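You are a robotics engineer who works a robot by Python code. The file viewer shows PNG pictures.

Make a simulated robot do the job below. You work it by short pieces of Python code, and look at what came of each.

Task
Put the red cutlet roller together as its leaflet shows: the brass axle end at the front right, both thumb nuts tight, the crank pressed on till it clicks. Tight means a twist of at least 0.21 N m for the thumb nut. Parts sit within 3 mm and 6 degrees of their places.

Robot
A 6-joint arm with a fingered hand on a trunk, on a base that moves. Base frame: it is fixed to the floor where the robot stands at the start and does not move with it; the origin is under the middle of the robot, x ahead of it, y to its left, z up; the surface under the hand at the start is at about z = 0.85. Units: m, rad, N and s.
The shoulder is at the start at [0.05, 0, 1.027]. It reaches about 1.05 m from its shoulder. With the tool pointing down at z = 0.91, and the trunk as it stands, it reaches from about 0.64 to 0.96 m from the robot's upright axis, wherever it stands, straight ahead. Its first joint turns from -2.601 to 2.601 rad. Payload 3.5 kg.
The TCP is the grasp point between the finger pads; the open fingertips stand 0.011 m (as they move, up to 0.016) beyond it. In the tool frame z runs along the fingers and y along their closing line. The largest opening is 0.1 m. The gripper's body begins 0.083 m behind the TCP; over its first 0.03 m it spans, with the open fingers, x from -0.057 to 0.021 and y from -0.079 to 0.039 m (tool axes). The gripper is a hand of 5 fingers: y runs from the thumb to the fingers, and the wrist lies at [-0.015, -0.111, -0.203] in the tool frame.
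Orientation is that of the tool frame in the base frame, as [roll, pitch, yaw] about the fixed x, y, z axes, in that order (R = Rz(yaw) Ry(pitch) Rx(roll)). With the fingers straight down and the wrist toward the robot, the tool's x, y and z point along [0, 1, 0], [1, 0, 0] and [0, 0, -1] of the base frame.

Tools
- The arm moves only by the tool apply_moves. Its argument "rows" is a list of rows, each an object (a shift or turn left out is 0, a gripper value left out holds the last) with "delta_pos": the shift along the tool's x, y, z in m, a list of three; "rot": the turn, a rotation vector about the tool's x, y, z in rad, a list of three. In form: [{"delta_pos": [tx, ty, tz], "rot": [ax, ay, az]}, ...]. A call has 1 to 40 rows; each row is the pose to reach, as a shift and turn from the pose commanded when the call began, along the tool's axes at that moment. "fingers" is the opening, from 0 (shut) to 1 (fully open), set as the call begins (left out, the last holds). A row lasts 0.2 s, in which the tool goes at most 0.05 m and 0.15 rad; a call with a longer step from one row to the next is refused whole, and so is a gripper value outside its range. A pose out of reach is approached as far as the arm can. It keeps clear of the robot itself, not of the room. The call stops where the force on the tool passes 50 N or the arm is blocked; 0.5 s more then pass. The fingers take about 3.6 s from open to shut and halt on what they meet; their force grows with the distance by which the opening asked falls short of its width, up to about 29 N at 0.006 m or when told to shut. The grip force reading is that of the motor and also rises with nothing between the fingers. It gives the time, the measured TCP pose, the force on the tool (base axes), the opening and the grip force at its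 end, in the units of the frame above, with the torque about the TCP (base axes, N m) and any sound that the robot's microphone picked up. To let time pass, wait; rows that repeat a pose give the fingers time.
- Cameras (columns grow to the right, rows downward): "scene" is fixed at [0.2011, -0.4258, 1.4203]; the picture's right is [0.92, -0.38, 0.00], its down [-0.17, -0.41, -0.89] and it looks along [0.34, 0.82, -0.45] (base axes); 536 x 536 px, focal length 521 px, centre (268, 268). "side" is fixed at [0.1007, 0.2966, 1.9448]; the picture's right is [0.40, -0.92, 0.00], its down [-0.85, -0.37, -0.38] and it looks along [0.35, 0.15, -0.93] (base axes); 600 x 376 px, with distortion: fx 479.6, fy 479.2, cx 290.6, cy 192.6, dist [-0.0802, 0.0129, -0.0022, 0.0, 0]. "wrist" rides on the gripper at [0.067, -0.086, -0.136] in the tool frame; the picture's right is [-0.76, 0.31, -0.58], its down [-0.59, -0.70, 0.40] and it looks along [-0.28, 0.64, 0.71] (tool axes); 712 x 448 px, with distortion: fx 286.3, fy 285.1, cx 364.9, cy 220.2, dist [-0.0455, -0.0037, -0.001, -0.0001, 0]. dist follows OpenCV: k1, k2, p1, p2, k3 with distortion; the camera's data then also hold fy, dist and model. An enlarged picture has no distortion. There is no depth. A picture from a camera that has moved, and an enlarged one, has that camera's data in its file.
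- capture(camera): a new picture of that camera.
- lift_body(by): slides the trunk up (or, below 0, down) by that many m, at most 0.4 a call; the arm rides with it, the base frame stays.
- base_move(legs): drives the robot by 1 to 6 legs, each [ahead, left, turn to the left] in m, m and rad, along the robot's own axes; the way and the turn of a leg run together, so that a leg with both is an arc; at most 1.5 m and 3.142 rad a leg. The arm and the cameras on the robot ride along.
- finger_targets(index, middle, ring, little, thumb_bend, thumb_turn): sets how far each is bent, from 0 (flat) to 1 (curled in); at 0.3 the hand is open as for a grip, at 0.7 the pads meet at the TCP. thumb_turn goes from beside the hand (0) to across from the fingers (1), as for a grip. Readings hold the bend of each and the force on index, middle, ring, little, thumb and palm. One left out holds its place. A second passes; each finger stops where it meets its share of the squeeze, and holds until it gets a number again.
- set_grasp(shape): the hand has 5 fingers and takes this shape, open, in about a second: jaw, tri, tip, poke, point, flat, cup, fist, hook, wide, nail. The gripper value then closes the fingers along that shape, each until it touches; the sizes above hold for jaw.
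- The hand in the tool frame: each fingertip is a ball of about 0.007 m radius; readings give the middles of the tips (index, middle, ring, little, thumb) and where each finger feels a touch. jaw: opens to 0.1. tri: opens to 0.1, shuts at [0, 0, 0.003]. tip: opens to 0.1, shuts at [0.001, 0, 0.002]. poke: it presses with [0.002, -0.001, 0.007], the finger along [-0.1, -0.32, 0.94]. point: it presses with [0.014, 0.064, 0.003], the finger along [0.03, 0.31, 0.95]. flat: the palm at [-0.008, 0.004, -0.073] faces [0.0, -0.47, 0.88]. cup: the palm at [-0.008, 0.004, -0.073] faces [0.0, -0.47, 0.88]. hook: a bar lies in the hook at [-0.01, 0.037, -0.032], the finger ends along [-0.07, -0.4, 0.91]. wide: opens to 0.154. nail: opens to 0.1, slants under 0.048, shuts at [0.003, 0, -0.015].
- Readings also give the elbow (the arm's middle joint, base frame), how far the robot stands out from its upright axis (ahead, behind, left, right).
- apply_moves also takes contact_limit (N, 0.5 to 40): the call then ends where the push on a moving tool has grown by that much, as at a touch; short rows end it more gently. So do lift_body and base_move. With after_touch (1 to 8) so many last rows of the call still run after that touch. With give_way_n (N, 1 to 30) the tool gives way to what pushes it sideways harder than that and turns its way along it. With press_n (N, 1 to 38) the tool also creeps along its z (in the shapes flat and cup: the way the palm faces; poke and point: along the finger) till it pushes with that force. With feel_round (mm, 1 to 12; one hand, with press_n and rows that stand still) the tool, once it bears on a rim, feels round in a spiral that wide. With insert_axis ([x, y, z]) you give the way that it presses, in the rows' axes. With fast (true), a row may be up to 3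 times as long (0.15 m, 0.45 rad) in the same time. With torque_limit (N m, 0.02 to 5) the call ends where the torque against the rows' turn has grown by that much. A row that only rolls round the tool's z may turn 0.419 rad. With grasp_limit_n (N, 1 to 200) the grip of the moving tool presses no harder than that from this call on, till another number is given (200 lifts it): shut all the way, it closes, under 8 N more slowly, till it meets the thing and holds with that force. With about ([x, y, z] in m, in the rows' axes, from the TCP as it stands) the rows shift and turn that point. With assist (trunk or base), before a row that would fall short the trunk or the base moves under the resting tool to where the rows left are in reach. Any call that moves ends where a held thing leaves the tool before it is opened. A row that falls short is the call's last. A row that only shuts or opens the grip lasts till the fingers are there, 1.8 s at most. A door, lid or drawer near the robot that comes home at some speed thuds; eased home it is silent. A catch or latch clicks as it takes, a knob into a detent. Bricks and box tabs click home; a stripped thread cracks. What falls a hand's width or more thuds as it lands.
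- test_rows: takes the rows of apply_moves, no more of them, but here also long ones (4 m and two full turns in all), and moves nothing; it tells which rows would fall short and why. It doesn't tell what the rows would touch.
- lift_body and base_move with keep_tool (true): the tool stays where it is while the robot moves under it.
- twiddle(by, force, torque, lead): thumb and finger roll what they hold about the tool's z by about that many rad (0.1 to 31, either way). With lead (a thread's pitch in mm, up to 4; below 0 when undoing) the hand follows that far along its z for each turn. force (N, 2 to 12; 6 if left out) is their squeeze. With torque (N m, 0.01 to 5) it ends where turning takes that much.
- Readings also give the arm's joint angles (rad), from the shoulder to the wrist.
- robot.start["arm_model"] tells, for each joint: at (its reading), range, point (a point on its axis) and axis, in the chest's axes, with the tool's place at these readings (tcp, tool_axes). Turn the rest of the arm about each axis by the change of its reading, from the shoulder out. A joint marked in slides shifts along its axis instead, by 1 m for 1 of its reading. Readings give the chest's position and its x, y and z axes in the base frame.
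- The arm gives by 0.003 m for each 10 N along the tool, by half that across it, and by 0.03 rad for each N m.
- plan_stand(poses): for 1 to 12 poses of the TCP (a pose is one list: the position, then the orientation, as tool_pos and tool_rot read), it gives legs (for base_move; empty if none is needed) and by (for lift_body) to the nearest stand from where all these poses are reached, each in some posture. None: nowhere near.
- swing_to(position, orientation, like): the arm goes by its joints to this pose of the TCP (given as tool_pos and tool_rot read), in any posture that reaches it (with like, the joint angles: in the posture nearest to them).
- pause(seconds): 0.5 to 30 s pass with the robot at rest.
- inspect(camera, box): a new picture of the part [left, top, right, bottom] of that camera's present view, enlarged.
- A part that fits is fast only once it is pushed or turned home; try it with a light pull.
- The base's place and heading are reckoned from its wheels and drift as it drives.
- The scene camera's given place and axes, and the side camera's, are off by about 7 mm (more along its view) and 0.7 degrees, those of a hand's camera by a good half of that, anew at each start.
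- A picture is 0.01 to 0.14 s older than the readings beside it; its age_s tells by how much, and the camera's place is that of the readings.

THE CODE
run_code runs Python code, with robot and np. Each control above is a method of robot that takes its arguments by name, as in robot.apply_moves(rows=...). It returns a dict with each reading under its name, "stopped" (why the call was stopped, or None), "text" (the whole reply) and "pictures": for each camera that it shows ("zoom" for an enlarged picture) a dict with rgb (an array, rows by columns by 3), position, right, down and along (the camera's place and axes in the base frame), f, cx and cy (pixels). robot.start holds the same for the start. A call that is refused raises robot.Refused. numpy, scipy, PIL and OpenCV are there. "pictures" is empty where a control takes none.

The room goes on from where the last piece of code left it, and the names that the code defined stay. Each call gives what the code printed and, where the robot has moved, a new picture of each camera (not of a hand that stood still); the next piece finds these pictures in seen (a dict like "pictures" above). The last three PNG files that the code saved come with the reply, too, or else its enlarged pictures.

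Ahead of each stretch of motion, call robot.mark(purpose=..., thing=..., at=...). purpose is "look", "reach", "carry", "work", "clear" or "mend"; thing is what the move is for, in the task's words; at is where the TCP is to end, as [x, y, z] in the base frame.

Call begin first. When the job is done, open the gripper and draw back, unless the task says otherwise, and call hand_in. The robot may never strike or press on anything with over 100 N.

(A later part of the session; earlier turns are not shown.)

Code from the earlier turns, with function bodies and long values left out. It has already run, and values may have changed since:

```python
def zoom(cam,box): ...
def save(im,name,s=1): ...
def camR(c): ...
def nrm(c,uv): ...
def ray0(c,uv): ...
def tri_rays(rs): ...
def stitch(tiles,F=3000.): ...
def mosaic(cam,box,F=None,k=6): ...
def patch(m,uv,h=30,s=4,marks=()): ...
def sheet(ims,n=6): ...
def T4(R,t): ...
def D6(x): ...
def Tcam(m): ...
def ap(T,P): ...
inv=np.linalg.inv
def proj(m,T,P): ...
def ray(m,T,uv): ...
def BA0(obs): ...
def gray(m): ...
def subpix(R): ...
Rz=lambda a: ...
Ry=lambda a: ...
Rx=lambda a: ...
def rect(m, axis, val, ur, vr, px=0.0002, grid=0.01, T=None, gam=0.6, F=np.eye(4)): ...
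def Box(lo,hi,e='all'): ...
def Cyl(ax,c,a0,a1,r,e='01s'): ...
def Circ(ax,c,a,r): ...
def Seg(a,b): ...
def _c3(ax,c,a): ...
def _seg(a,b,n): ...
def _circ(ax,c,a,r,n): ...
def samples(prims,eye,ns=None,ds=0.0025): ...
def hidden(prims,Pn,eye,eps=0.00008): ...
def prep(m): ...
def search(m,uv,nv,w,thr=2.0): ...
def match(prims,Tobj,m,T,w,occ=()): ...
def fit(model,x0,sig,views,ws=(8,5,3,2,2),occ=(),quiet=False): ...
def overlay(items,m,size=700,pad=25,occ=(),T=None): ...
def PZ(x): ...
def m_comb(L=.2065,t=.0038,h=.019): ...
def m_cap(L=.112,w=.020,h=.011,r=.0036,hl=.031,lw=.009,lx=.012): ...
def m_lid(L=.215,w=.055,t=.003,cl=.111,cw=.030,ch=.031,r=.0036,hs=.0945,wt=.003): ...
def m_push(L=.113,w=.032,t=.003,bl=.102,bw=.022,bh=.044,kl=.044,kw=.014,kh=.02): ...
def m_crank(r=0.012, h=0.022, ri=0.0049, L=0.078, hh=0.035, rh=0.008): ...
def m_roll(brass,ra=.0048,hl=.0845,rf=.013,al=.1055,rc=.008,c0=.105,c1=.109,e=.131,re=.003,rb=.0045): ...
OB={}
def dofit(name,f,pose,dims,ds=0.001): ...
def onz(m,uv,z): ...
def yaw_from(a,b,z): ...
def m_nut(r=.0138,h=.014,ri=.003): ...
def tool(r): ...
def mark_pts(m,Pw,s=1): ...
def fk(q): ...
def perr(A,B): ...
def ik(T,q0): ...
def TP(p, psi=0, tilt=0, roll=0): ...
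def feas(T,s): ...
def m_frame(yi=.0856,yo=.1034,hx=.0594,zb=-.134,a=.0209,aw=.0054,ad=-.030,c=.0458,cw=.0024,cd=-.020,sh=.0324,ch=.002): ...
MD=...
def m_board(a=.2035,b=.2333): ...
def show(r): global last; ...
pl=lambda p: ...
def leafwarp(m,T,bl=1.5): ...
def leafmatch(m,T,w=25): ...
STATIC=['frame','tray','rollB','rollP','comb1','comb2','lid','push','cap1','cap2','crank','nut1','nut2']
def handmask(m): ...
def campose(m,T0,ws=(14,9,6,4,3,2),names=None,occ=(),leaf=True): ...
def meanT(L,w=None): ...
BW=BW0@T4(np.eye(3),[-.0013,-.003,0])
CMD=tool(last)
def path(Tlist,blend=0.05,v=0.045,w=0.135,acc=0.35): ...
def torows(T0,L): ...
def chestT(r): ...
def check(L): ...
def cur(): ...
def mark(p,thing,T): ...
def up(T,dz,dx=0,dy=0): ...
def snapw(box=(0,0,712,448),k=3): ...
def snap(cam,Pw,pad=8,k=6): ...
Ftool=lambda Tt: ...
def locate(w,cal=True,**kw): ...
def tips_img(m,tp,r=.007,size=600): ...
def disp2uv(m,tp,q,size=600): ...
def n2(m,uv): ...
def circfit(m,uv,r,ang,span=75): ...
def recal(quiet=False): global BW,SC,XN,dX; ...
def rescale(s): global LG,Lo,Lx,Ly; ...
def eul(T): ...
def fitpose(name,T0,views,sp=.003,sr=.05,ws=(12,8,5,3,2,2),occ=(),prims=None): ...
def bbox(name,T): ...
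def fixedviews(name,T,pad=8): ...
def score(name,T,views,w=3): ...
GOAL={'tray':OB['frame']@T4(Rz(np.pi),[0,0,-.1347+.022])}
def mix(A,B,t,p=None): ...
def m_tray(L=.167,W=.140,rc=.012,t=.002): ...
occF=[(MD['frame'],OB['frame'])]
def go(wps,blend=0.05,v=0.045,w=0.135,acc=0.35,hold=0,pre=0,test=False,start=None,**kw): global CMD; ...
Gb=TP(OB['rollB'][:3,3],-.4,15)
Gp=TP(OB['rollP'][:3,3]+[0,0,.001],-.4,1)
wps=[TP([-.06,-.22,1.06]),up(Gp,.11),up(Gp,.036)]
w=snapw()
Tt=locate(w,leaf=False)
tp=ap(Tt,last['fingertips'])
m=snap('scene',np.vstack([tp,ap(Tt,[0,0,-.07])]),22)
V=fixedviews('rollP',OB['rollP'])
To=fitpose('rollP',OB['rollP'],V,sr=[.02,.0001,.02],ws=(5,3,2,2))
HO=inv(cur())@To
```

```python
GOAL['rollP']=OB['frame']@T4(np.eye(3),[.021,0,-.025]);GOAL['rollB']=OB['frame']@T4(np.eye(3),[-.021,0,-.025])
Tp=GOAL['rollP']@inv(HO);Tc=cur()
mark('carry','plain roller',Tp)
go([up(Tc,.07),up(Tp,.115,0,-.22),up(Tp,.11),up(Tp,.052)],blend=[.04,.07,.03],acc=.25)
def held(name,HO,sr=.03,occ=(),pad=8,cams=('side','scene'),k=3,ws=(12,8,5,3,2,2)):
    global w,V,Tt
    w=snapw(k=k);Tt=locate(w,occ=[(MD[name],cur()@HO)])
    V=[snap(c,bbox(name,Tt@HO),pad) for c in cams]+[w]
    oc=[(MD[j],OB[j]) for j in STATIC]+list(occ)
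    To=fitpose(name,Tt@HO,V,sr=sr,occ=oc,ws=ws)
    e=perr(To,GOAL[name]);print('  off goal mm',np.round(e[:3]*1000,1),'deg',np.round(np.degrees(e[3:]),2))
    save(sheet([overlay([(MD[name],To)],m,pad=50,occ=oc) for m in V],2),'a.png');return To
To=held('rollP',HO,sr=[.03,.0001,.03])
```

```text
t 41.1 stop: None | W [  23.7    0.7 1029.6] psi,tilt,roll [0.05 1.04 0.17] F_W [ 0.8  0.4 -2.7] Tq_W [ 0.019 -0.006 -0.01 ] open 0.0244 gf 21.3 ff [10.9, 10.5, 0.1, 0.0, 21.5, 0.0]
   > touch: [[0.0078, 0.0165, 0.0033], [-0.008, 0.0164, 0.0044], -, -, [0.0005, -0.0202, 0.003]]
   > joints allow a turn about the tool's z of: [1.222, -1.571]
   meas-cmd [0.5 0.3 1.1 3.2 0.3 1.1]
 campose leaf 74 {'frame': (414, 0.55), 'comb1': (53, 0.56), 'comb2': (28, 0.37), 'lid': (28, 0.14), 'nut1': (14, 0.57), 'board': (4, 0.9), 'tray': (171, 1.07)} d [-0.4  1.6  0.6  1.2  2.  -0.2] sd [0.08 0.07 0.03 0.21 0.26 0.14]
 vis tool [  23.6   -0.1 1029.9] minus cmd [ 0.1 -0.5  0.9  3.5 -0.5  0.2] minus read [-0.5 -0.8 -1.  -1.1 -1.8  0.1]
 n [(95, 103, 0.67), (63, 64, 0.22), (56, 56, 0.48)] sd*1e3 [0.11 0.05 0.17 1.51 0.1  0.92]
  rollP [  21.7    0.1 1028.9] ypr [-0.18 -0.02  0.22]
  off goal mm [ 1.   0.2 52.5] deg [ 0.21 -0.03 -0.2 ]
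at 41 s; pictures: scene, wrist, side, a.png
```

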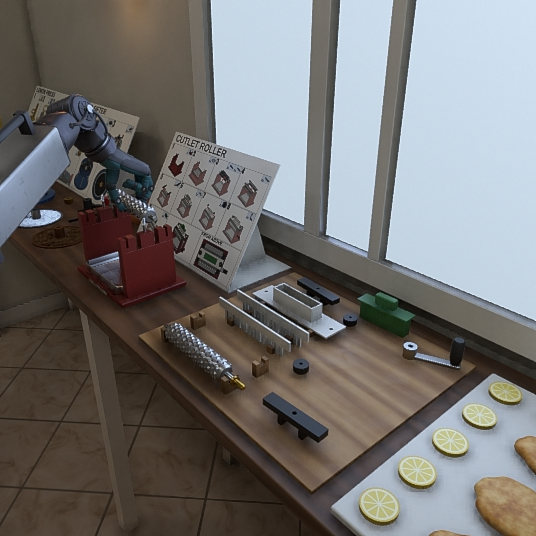

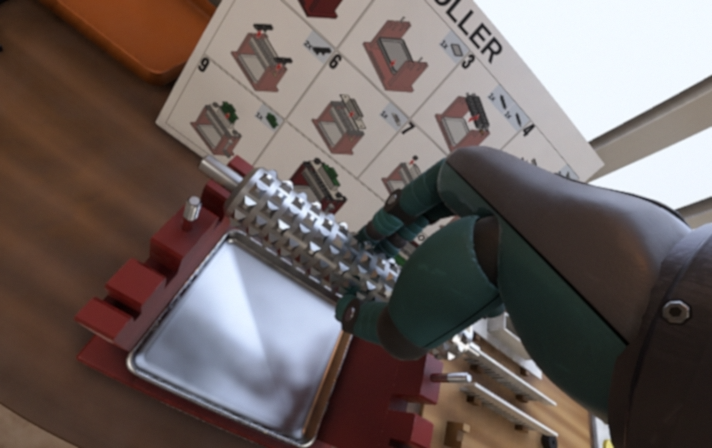

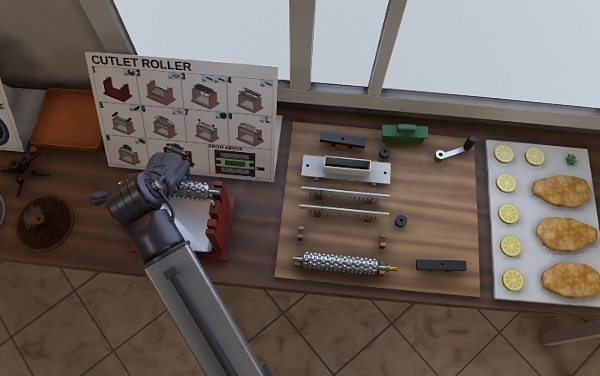

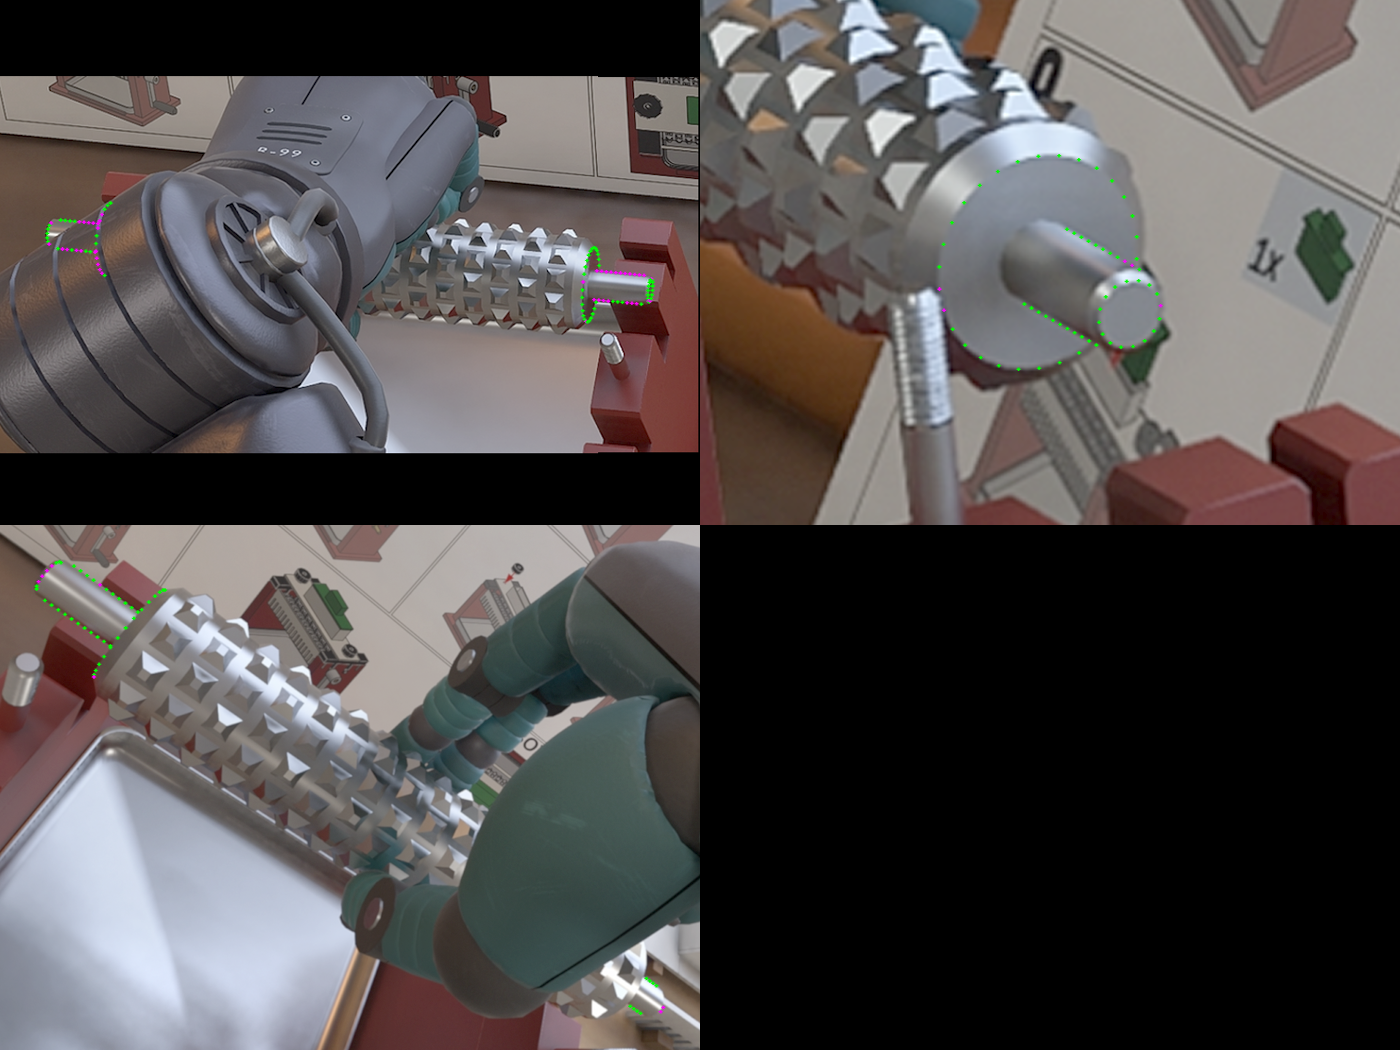

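```python
HO=inv(cur())@To;Tp=GOAL['rollP']@inv(HO)
go([up(Tp,.046),up(Tp,-.002)],blend=.002,v=.005,acc=.5,contact_limit=5)
To=held('rollP',HO,sr=[.03,.0001,.03],ws=(5,3,2,2))
```

```text
t 44.1 stop: None | W [ 22.2  -1.7 976.1] psi,tilt,roll [ 0.03  1.21 -0.29] F_W [ 2.4 -0.1 -0.2] Tq_W [ 0.06  -0.009 -0.03 ] open 0.0245 gf 23.6 ff [11.7, 12.3, 0.0, 0.1, 22.3, 0.1]
   > touch: [[0.0074, 0.0162, 0.0051], [-0.0088, 0.0167, 0.004], -, -, [0.0004, -0.0193, 0.0026]]
   > joints allow a turn about the tool's z of: [1.222, -1.571]
   meas-cmd [-0.3 -1.9  1.5 -1.7  2.7 -2.6]
 campose leaf 71 {'frame': (364, 0.43), 'comb1': (5, 0.89), 'comb2': (3, 1.58), 'nut1': (17, 0.35), 'board': (2, 0.81), 'tray': (132, 1.29)} d [-1.   0.2  0.3  1.8  0.7  0.8] sd [0.05 0.05 0.03 0.2  0.21 0.15]
 vis tool [ 22.   -0.9 977.1] minus cmd [-0.3 -0.3  1.6  0.5  2.4 -2.7] minus read [ 0.1  0.5 -0.7  0.5 -1.8  0.2]
 n [(50, 56, 0.28), (28, 29, 0.3), (20, 21, 0.25)] sd*1e3 [0.14 0.06 0.26 2.35 0.1  1.27]
  rollP [ 20.1  -1.3 976.9] ypr [0.08 0.18 0.18]
  off goal mm [-0.6 -1.3  0.5] deg [0.17 0.16 0.07]
at 44 s; pictures: scene, wrist, side, a.png
```

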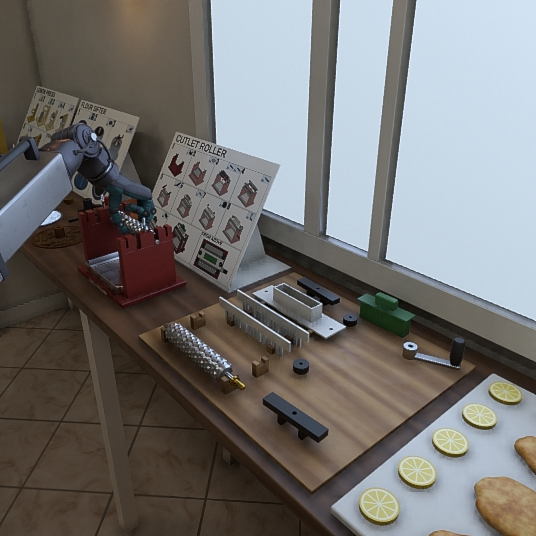

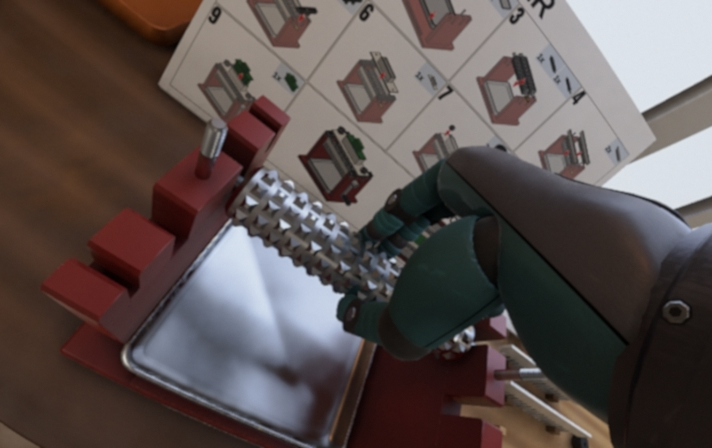

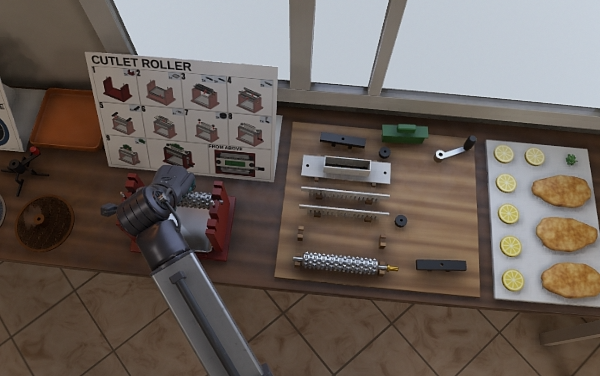

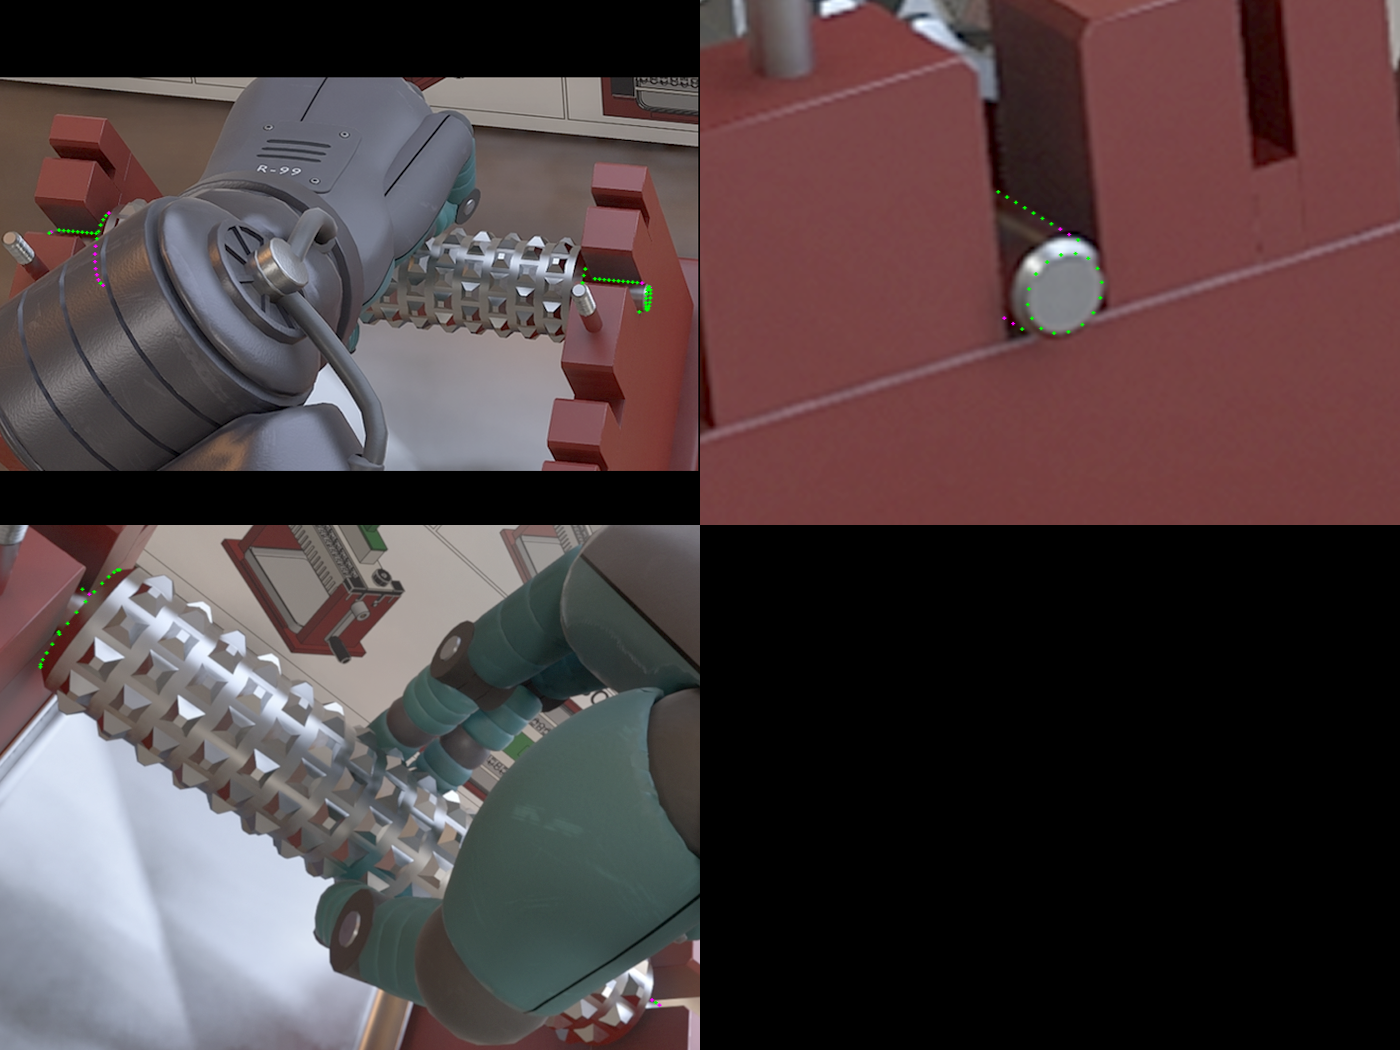

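```python
OB['rollP']=T4(OB['frame'][:3,:3],To[:3,3]);STATIC.append('rollP')
Tc=cur();mark('clear','plain roller',up(Tc,.09))
go([],hold=1,fingers=.48)
Gb=TP(OB['rollB'][:3,3]+[0,-.002,0],-.4,15)@T4(np.eye(3),[0,.0005,-.002])
mark('reach','brass-ended roller',Gb)
wps=[up(Tc,.10),mix(Tc,Gb,.6,[-.025,-.22,1.07]),up(Gb,.11),up(Gb,.036)]
go(wps,blend=[.03,.08,.04],test=True)
go(wps,blend=[.03,.08,.04])
w=snapw();Tt=locate(w,leaf=False)
V=fixedviews('rollP',OB['rollP']);To=fitpose('rollP',OB['rollP'],V,sr=[.003,.0001,.003],ws=(5,3,2,2),occ=occF)
Tf=fitpose('frame',OB['frame'],fixedviews('frame',OB['frame']),sr=[.0003,.0003,.01],ws=(4,2,2),occ=[(MD[k],OB[k]) for k in('tray','rollP')])
```

```text
t 45.8 stop: None | W [ 21.4   0.3 975.9] psi,tilt,roll [ 0.04  1.21 -0.28] F_W [-0.6 -0.6 -0.8] Tq_W [ 0.041 -0.003 -0.04 ] open 0.0494 gf 0.1 ff [0.0, 0.0, 0.0, 0.0, 0.0, 0.0]
   > mean force: [0.75, -0.27, 0.52]
   > joints allow a turn about the tool's z of: [1.222, -1.571]
   meas-cmd [-0.9  1.   0.5 -1.4  2.1 -2.1]
 rows 15 q end [-0.3918  1.8076  0.      0.0286 -0.0331 -1.4241  0.0852] margin [1.5871 0.4058 0.0286 2.476  0.4439 2.3361]
every row is in reach

t 49.2 stop: None | W [ -64.8 -375.6  920.3] psi,tilt,roll [-0.11 14.84  0.3 ] F_W [ 0.  -0.9  0.5] Tq_W [0.053 0.035 0.05 ] open 0.0494 gf 0.1 ff [0.0, 0.0, 0.0, 0.1, 0.1, 0.1]
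   > joints allow a turn about the tool's z of: [1.396, -1.047]
   meas-cmd [-0.1 -0.3 -2.1  5.1 -2.8  3.7]
 campose leaf 0 {'frame': (12, 0.14), 'rollB': (74, 0.84), 'comb1': (63, 0.23), 'comb2': (69, 0.27), 'lid': (295, 0.28), 'push': (177, 0.49), 'cap1': (40, 0.32), 'cap2': (103, 0.56), 'crank': (9, 0.53), 'nut2': (59, 0.35), 'board': (55, 0.74)} d [ 0.4  0.4 -0.  -1.5  0.1 -1.5] sd [0.08 0.11 0.06 0.34 0.21 0.21]
 vis tool [ -64.9 -376.3  920.9] minus cmd [-0.2 -0.8 -0.5  3.4 -2.3  3.9] minus read [-0.3 -0.7  0.1 -1.2  1.3  0.5]
 n [(54, 55, 0.23), (22, 29, 0.6)] sd*1e3 [0.14 0.13 0.3  1.92 0.1  0.97]
  rollP [ 20.1  -1.4 976.8] ypr [0.01 0.01 0.06]
 n [(600, 601, 0.21), (355, 554, 0.34)] sd*1e3 [0.04 0.04 0.06 0.25 0.26 0.22]
  frame [  -0.2   -0.1 1001.4] ypr [ 0.04  0.01 -0.01]
at 49 s; pictures: scene, wrist, side, 361_zoom.png, 362_zoom.png, 363_zoom.png
```

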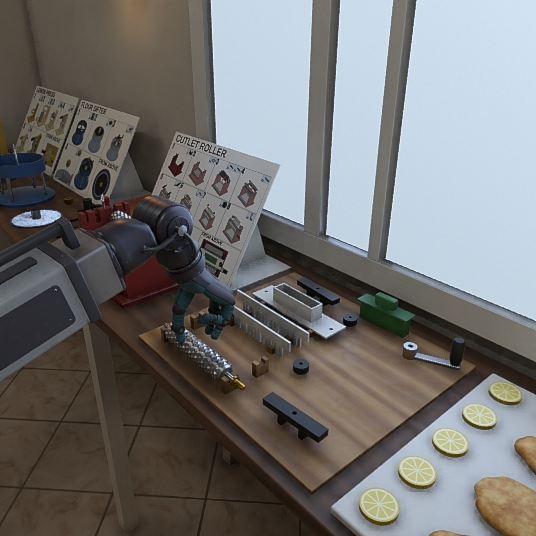

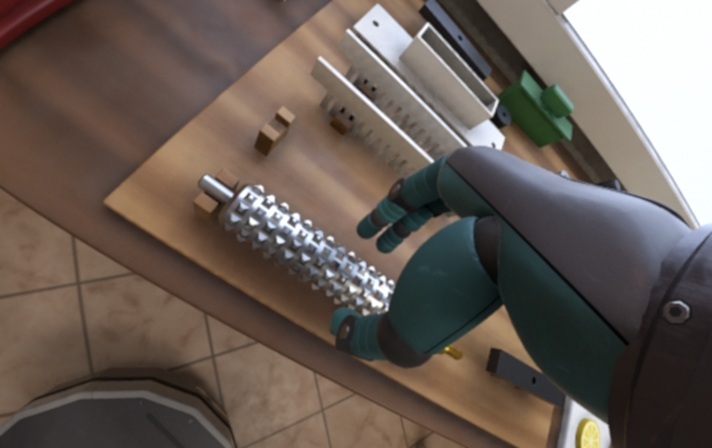

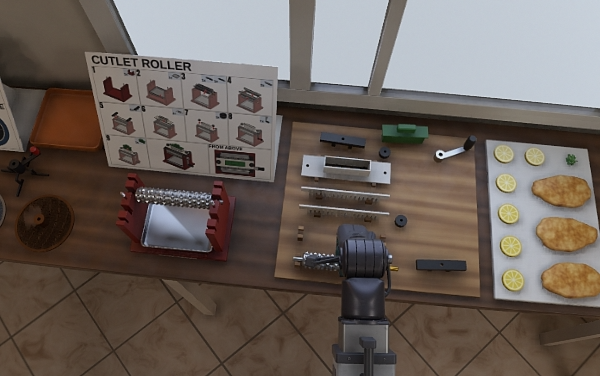

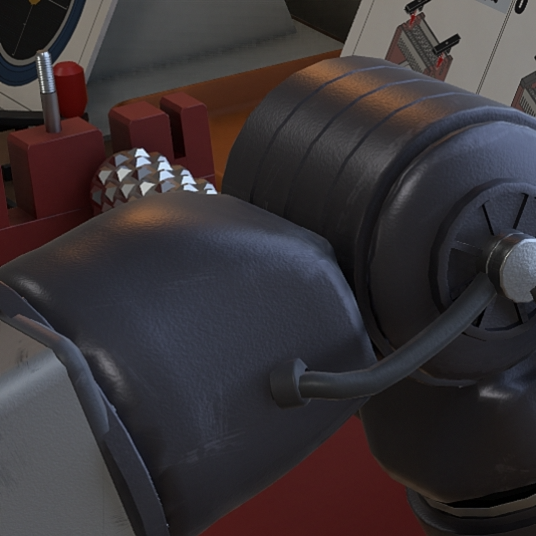

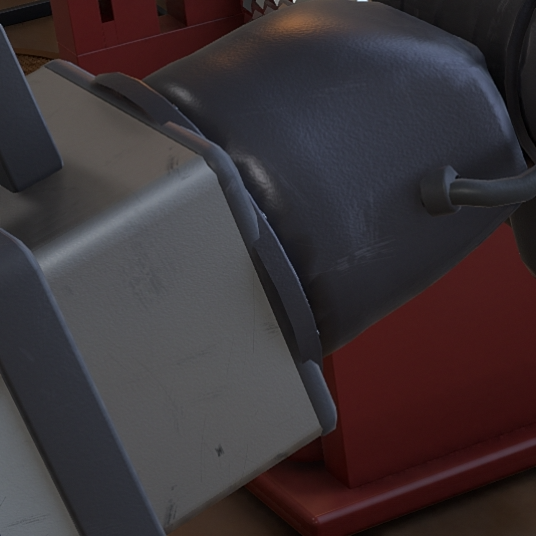

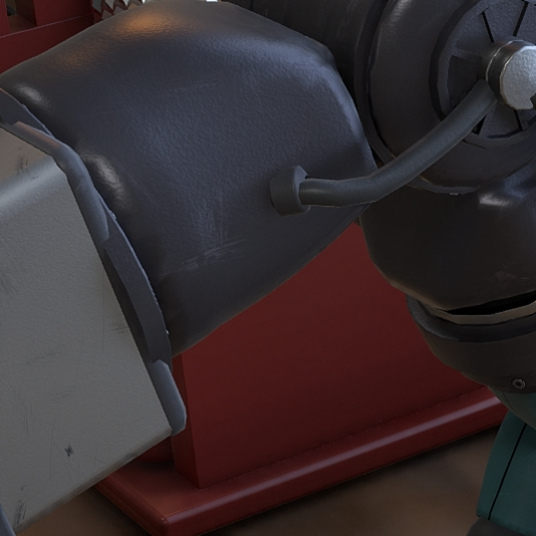

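```python
go([Gb],v=.02,contact_limit=5)
go([],hold=1,fingers=.2)
print(last['fingertips'])
assert last['grasp_force']>15
STATIC.remove('rollB')
V=fixedviews('rollB',OB['rollB']);To=fitpose('rollB',OB['rollB'],V,sr=[.02,.0001,.02],ws=(5,3,2,2));HO=inv(cur())@To
GOAL['rollB']=OB['frame']@T4(Ry(np.radians(-62)),[-.021,-.0003,-.0248])
Tp=GOAL['rollB']@inv(HO);Tc=cur()
mark('carry','brass-ended roller',Tp)
wps=[up(Tc,.07),mix(Tc,Tp,.45,Tp[:3,3]+[0,-.22,.118]),mix(Tc,Tp,.92,Tp[:3,3]+[0,0,.118]),up(Tp,.05)]
go(wps,blend=[.04,.07,.03],acc=.25,test=True)
# lowest hand points while passing the right cheek
L=path([Tc]+wps,[.04,.07,.03],v=.01)
hpts=np.array([[0,-.03,.011],[0,-.055,-.015],[0,-.068,-.05],[-.058,-.06,-.1],[.085,-.11,-.14],[0,-.1,-.14]])
print(min(p[2] for T in L for p in ap(T,hpts) if -.125<p[1]<-.07 and p[0]>-.085))
```

```text
t 51.0 stop: None | W [ -64.6 -375.3  885.9] psi,tilt,roll [-0.14 14.79  0.18] F_W [ 1.1 -0.7  0.8] Tq_W [ 0.022 -0.028 -0.03 ] open 0.0494 gf 0.0 ff [0.0, 0.0, 0.0, 0.0, 0.0, 0.0]
   > joints allow a turn about the tool's z of: [1.396, -1.047]
   meas-cmd [ 0.2  0.  -0.5  2.9 -3.7  3.7]
t 52.5 stop: None | W [ -64.8 -375.2  886.1] psi,tilt,roll [-0.11 14.73  0.29] F_W [-0.3  0.3 -0.5] Tq_W [ 0.029 -0.009  0.03 ] open 0.0267 gf 29.2 ff [13.5, 13.1, 0.1, 0.0, 26.7, 0.0]
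   > mean force: [-0.1, 0.24, 0.01]
   > touch: [[0.0081, 0.0162, 0.0034], [-0.0087, 0.0153, 0.003], -, -, [-0.0001, -0.0191, 0.0033]]
   > joints allow a turn about the tool's z of: [1.396, -1.047]
   meas-cmd [-0.2  0.1 -0.1  4.3 -4.   2.9]
[[0.0078, 0.0201, 0.0043], [-0.0086, 0.02, 0.0022], [-0.0242, -0.0188, -0.0473], [-0.0311, -0.0181, -0.0573], [0.0001, -0.024, 0.0029]]
 n [(135, 151, 0.33), (111, 120, 0.32)] sd*1e3 [0.1  0.05 0.23 2.12 0.1  0.94]
  rollB [ -65.6 -373.5  884.9] ypr [-1.02  0.    0.  ]
 rows 16 q end [-1.1565  1.6724  0.      0.0754 -1.3459 -0.8616  1.3353] margin [1.4091 0.387  0.0232 1.5165 0.5539 1.6666]
every row is in reach

1.0704990338432514
at 52 s; pictures: scene, wrist, side, 368_zoom.png, 369_zoom.png, 370_zoom.png
```

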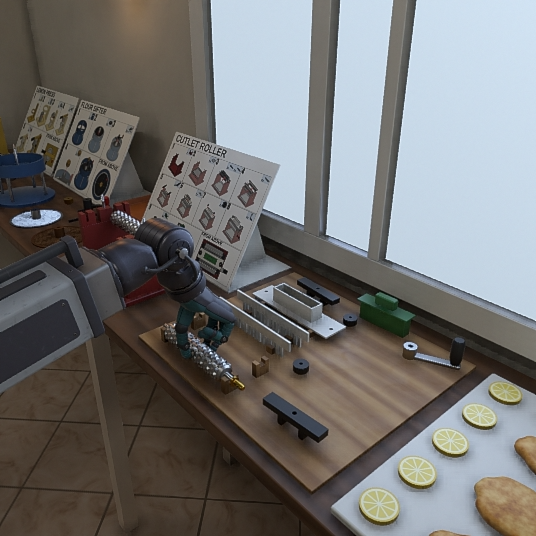

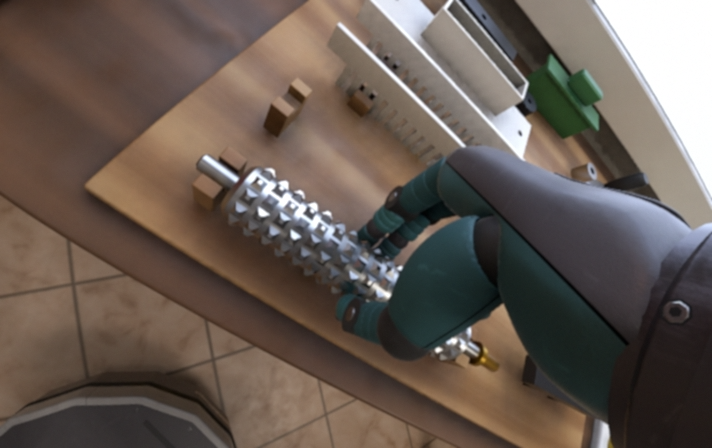

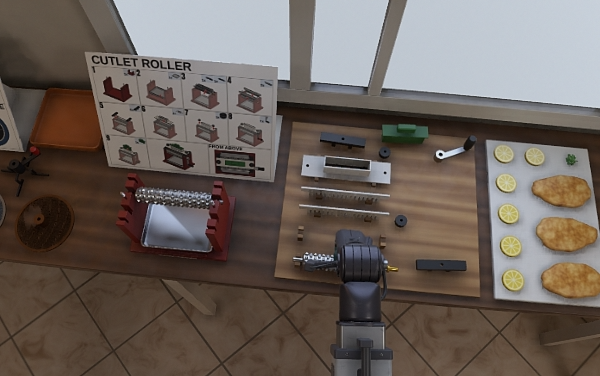

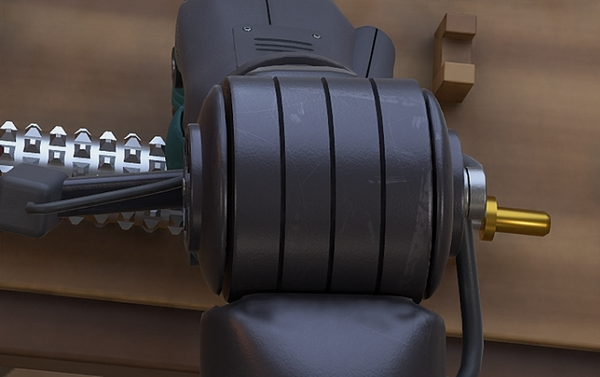

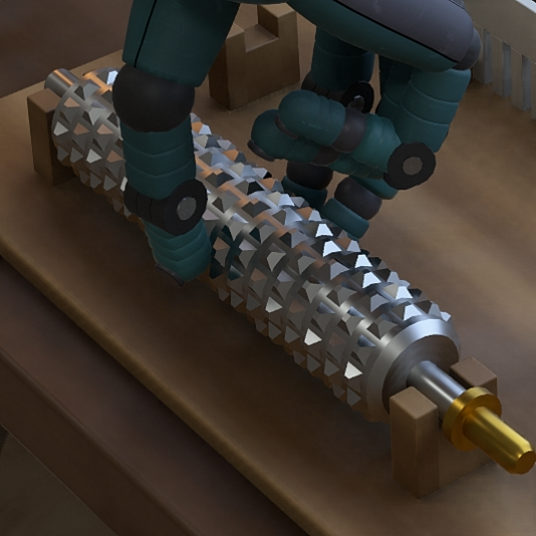

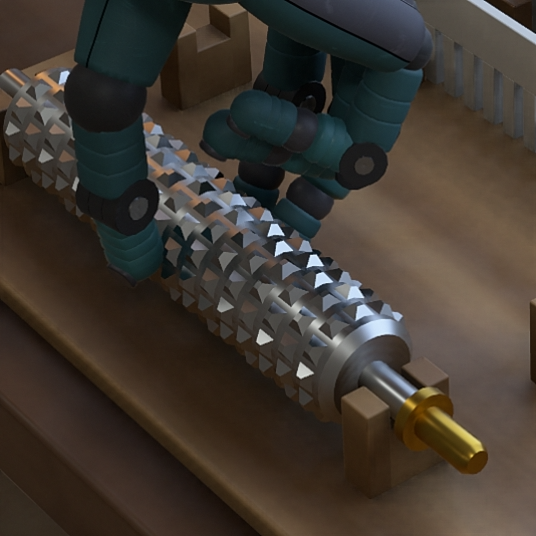

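```python
go(wps,blend=[.04,.07,.03],acc=.25)
To=held('rollB',HO,sr=[.03,.0001,.03])
```

```text
t 56.1 stop: None | W [ -22.1   -1.5 1028.2] psi,tilt,roll [  1.   -46.98  -0.76] F_W [-0.4  0.2 -3.8] Tq_W [-0.019  0.006  0.   ] open 0.0249 gf 23.8 ff [10.2, 11.0, 0.1, 0.0, 23.4, 0.0]
   > touch: [[0.0081, 0.0147, 0.0025], [-0.0077, 0.0151, 0.0028], -, -, [0.0004, -0.0194, 0.0032]]
   > joints allow a turn about the tool's z of: [2.094, -0.698]
   meas-cmd [-0.2  0.6  0.1  0.8  1.5  0.5]
 campose leaf 49 {'frame': (293, 0.4), 'comb1': (32, 0.44), 'comb2': (73, 0.39), 'lid': (108, 0.5), 'push': (135, 0.48), 'crank': (91, 0.27), 'board': (13, 0.74), 'tray': (138, 0.65), 'rollP': (17, 0.24)} d [ 0.8 -0.2  1.2  0.3 -1.6  0.9] sd [0.08 0.08 0.04 0.21 0.22 0.15]
 vis tool [ -22.2   -1.9 1028.8] minus cmd [-0.1 -0.2  0.3 -0.4  1.3 -0.2] minus read [ 0.8 -0.5  0.3  0.9  0.4  1.3]
 n [(141, 156, 0.51), (104, 105, 0.64), (86, 110, 0.65)] sd*1e3 [0.04 0.04 0.08 0.67 0.1  0.38]
  rollB [ -19.6   -0.  1026.4] ypr [ -0.71 -61.9   -0.81]
  off goal mm [ 1.6  0.3 49.8] deg [-0.39  0.09 -1.44]
at 56 s; pictures: scene, wrist, side, a.png
```

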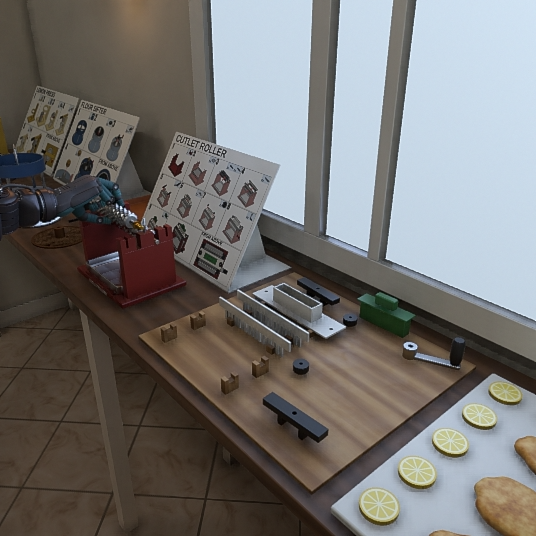

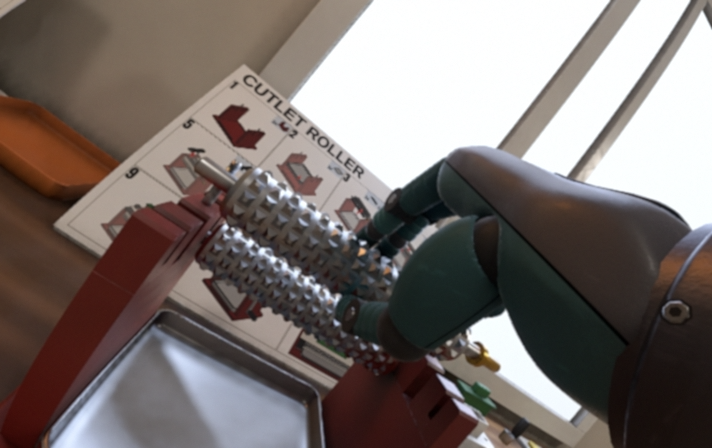

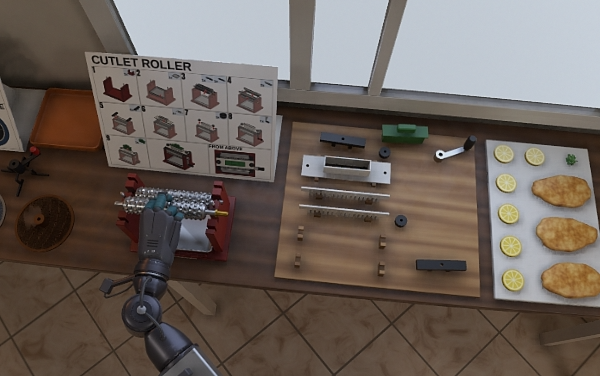

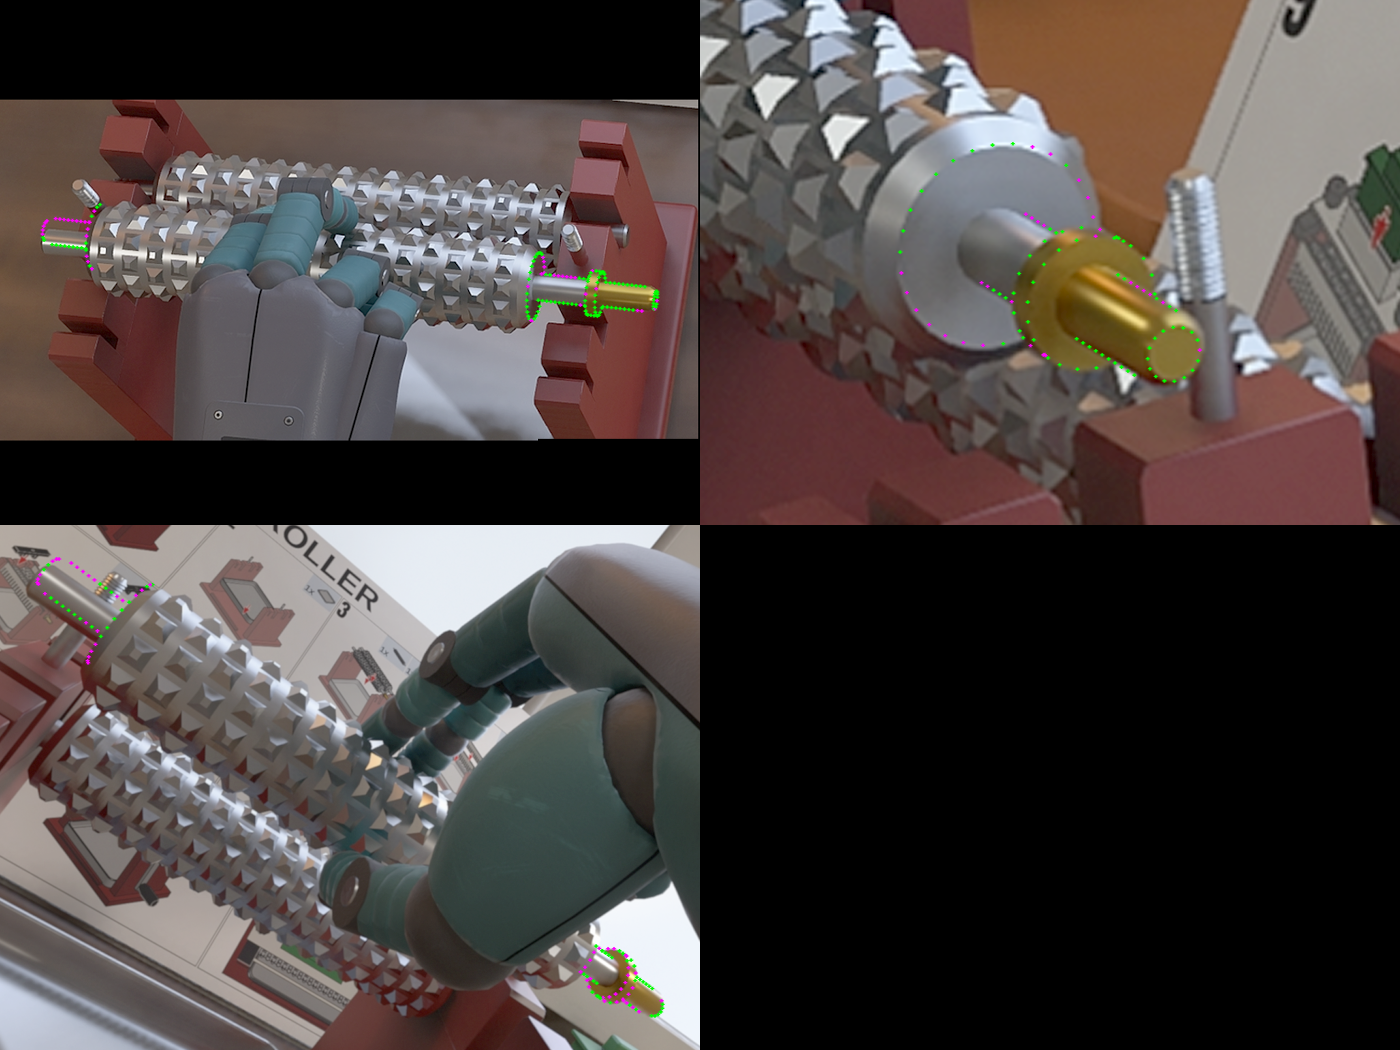

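```python
rng=np.random.default_rng(0)
def inl(pr,T,views,occ):
    s=0
    for m in views:
        a=match(pr,T,m,m['T'],3,occ);s+=np.exp(-a['off'][a['ok']]**2/1.0).sum()
    return s
def bestfit(name,T0,views,sp=.003,sr=.03,occ=(),n=10,spread=.5):
    pr=MD[name];sig=np.r_[np.ones(3)*sp,np.ones(3)*sr];out=[]
    for i in range(n):
        d=rng.normal(size=6)*sig*spread*(i>1)
        x=fit(lambda x:(pr,T0@D6(x)),d,sig,views,ws=(12,8,5,3,2) if i%2 else(6,4,3,2),occ=occ,quiet=True);T=T0@D6(x);out.append((inl(pr,T,views,occ),i,T))
    out.sort(key=lambda a:-a[0]);print('  scores',[int(o[0]) for o in out])
    T1=out[0][2];x=fit(lambda x:(pr,T1@D6(x)),np.zeros(6),sig,views,ws=(3,2,2),occ=occ);T=T1@D6(x)
    print(' ',name,np.round(T[:3,3]*1000,1),'ypr',eul(T));return T
def report(name,To,V,oc):
    e=perr(To,GOAL[name]);print('  off goal mm',np.round(e[:3]*1000,1),'deg',np.round(np.degrees(e[3:]),2))
    save(sheet([overlay([(MD[name],To)],m,pad=50,occ=oc) for m in V],2),'a.png')
def held(name,HO,sr=.03,occ=(),pad=8,cams=('side','scene'),k=3,n=8,sp=.003):
    global w,V,Tt,oc
    w=snapw(k=k);Tt=locate(w,occ=[(MD[name],cur()@HO)])
    V=[snap(c,bbox(name,Tt@HO),pad) for c in cams]+[w]
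    oc=[(MD[j],OB[j]) for j in STATIC if np.linalg.norm(OB[j][:2,3]-Tt[:2,3])<.25]+list(occ)
    To=bestfit(name,Tt@HO,V,sp=sp,sr=sr,occ=oc,n=n);report(name,To,V,oc);return To
oc=occF+[(MD['rollP'],OB['rollP'])]
To=bestfit('rollB',Tt@HO,V,sr=[.03,.0001,.03],occ=oc,n=16);report('rollB',To,V,oc)
```

```text
scores [248, 247, 229, 210, 210, 199, 190, 185, 167, 163, 157, 152, 139, 138, 99, 99]
 n [(157, 157, 0.49), (106, 106, 0.27), (109, 110, 0.53)] sd*1e3 [0.03 0.04 0.06 0.56 0.1  0.3 ]
  rollB [ -21.6   -0.  1025.3] ypr [  1.38 -61.88  -2.15]
  off goal mm [-0.3  0.3 48.6] deg [-1.02  0.09 -0.53]
at 56 s; pictures: a.png
```

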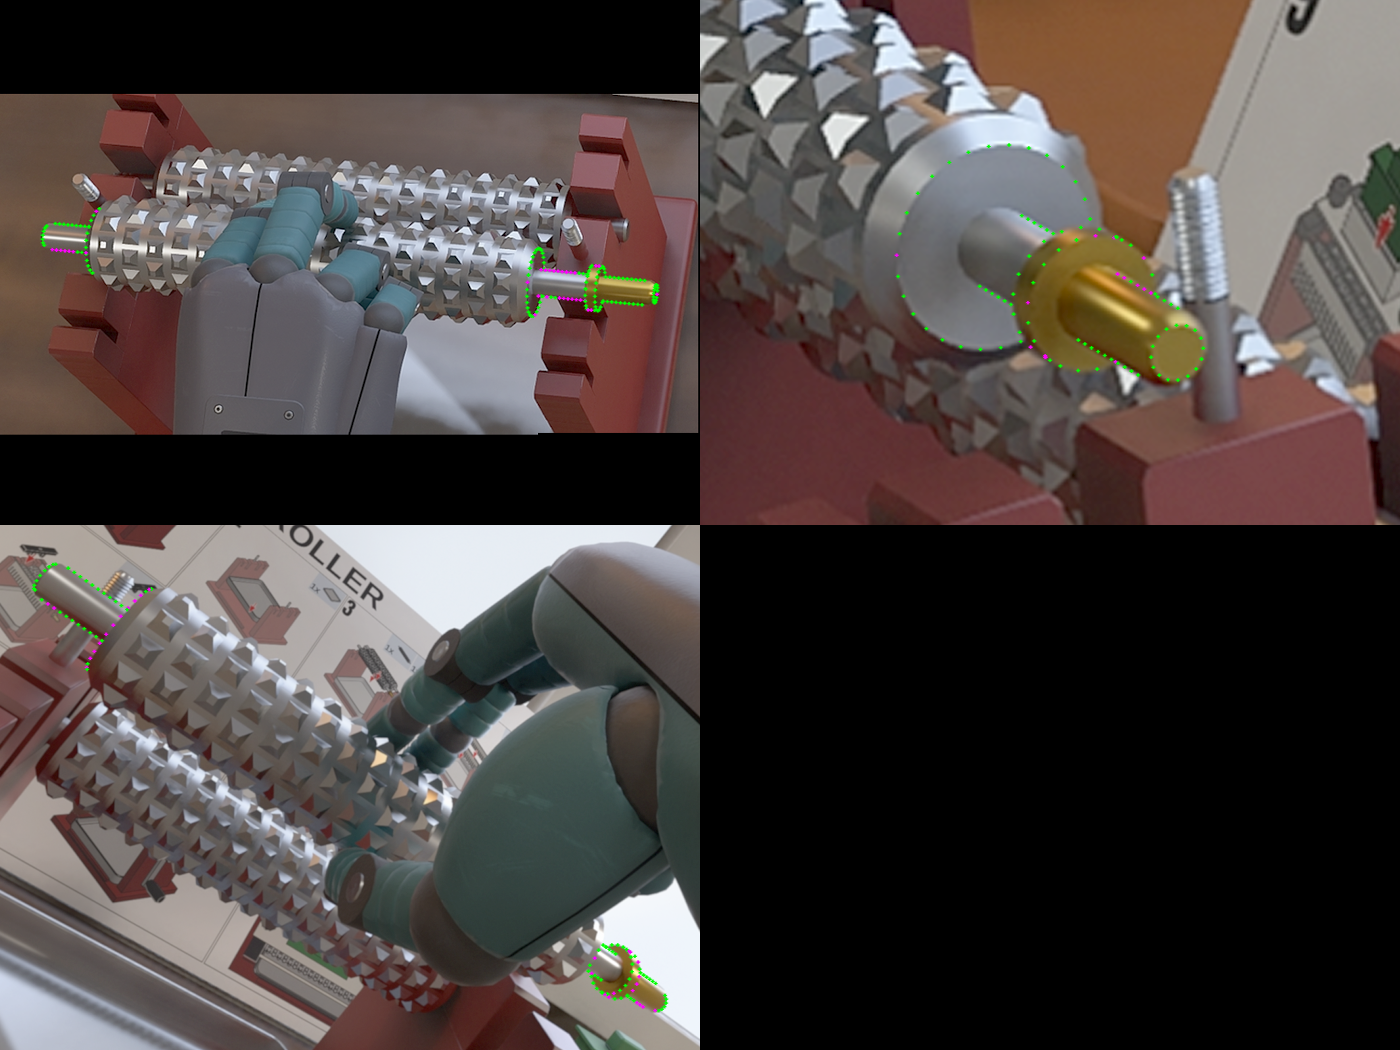

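```python
HO=inv(cur())@To;Tp=GOAL['rollB']@inv(HO)
go([up(Tp,.043),up(Tp,-.0015)],blend=.002,v=.005,w=.015,acc=.5,contact_limit=5)
To=held('rollB',HO,sr=[.01,.0001,.01],sp=.002,n=4)
```

```text
t 59.0 stop: None | W [-22.6  -2.  979. ] psi,tilt,roll [  0.2  -46.93   0.5 ] F_W [-0.1 -1.3  0.7] Tq_W [-0.019  0.006 -0.01 ] open 0.0254 gf 26.0 ff [11.8, 12.5, 0.0, 0.0, 24.0, 0.0]
   > touch: [[0.0097, 0.0156, 0.0035], [-0.0074, 0.0158, 0.0029], -, -, [0.0001, -0.0194, 0.0034]]
   > joints allow a turn about the tool's z of: [2.094, -0.524]
   meas-cmd [-0.8  0.2  0.7 -2.1  4.  -6.8]
 campose leaf 45 {'frame': (293, 0.31), 'comb1': (92, 0.39), 'comb2': (16, 0.36), 'lid': (49, 0.6), 'push': (4, 0.44), 'board': (5, 0.39), 'tray': (168, 0.72), 'rollP': (4, 1.06)} d [-1.1  0.6 -0.5 -0.4  0.8  0. ] sd [0.06 0.05 0.03 0.18 0.21 0.16]
 vis tool [-21.9  -2.7 979.8] minus cmd [ 0.3 -0.6  1.1 -1.9  3.4 -4.2] minus read [-0.4  0.5 -1.   0.  -0.2 -0.8]
  scores [153, 137, 126, 126]
 n [(110, 110, 0.36), (76, 76, 0.17), (19, 19, 0.49)] sd*1e3 [0.06 0.05 0.09 0.84 0.1  0.55]
  rollB [-21.3  -1.  976.7] ypr [  0.21 -61.75  -0.09]
  off goal mm [-0.1 -0.6  0. ] deg [-0.05  0.24  0.11]
at 59 s; pictures: scene, wrist, side, a.png
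```

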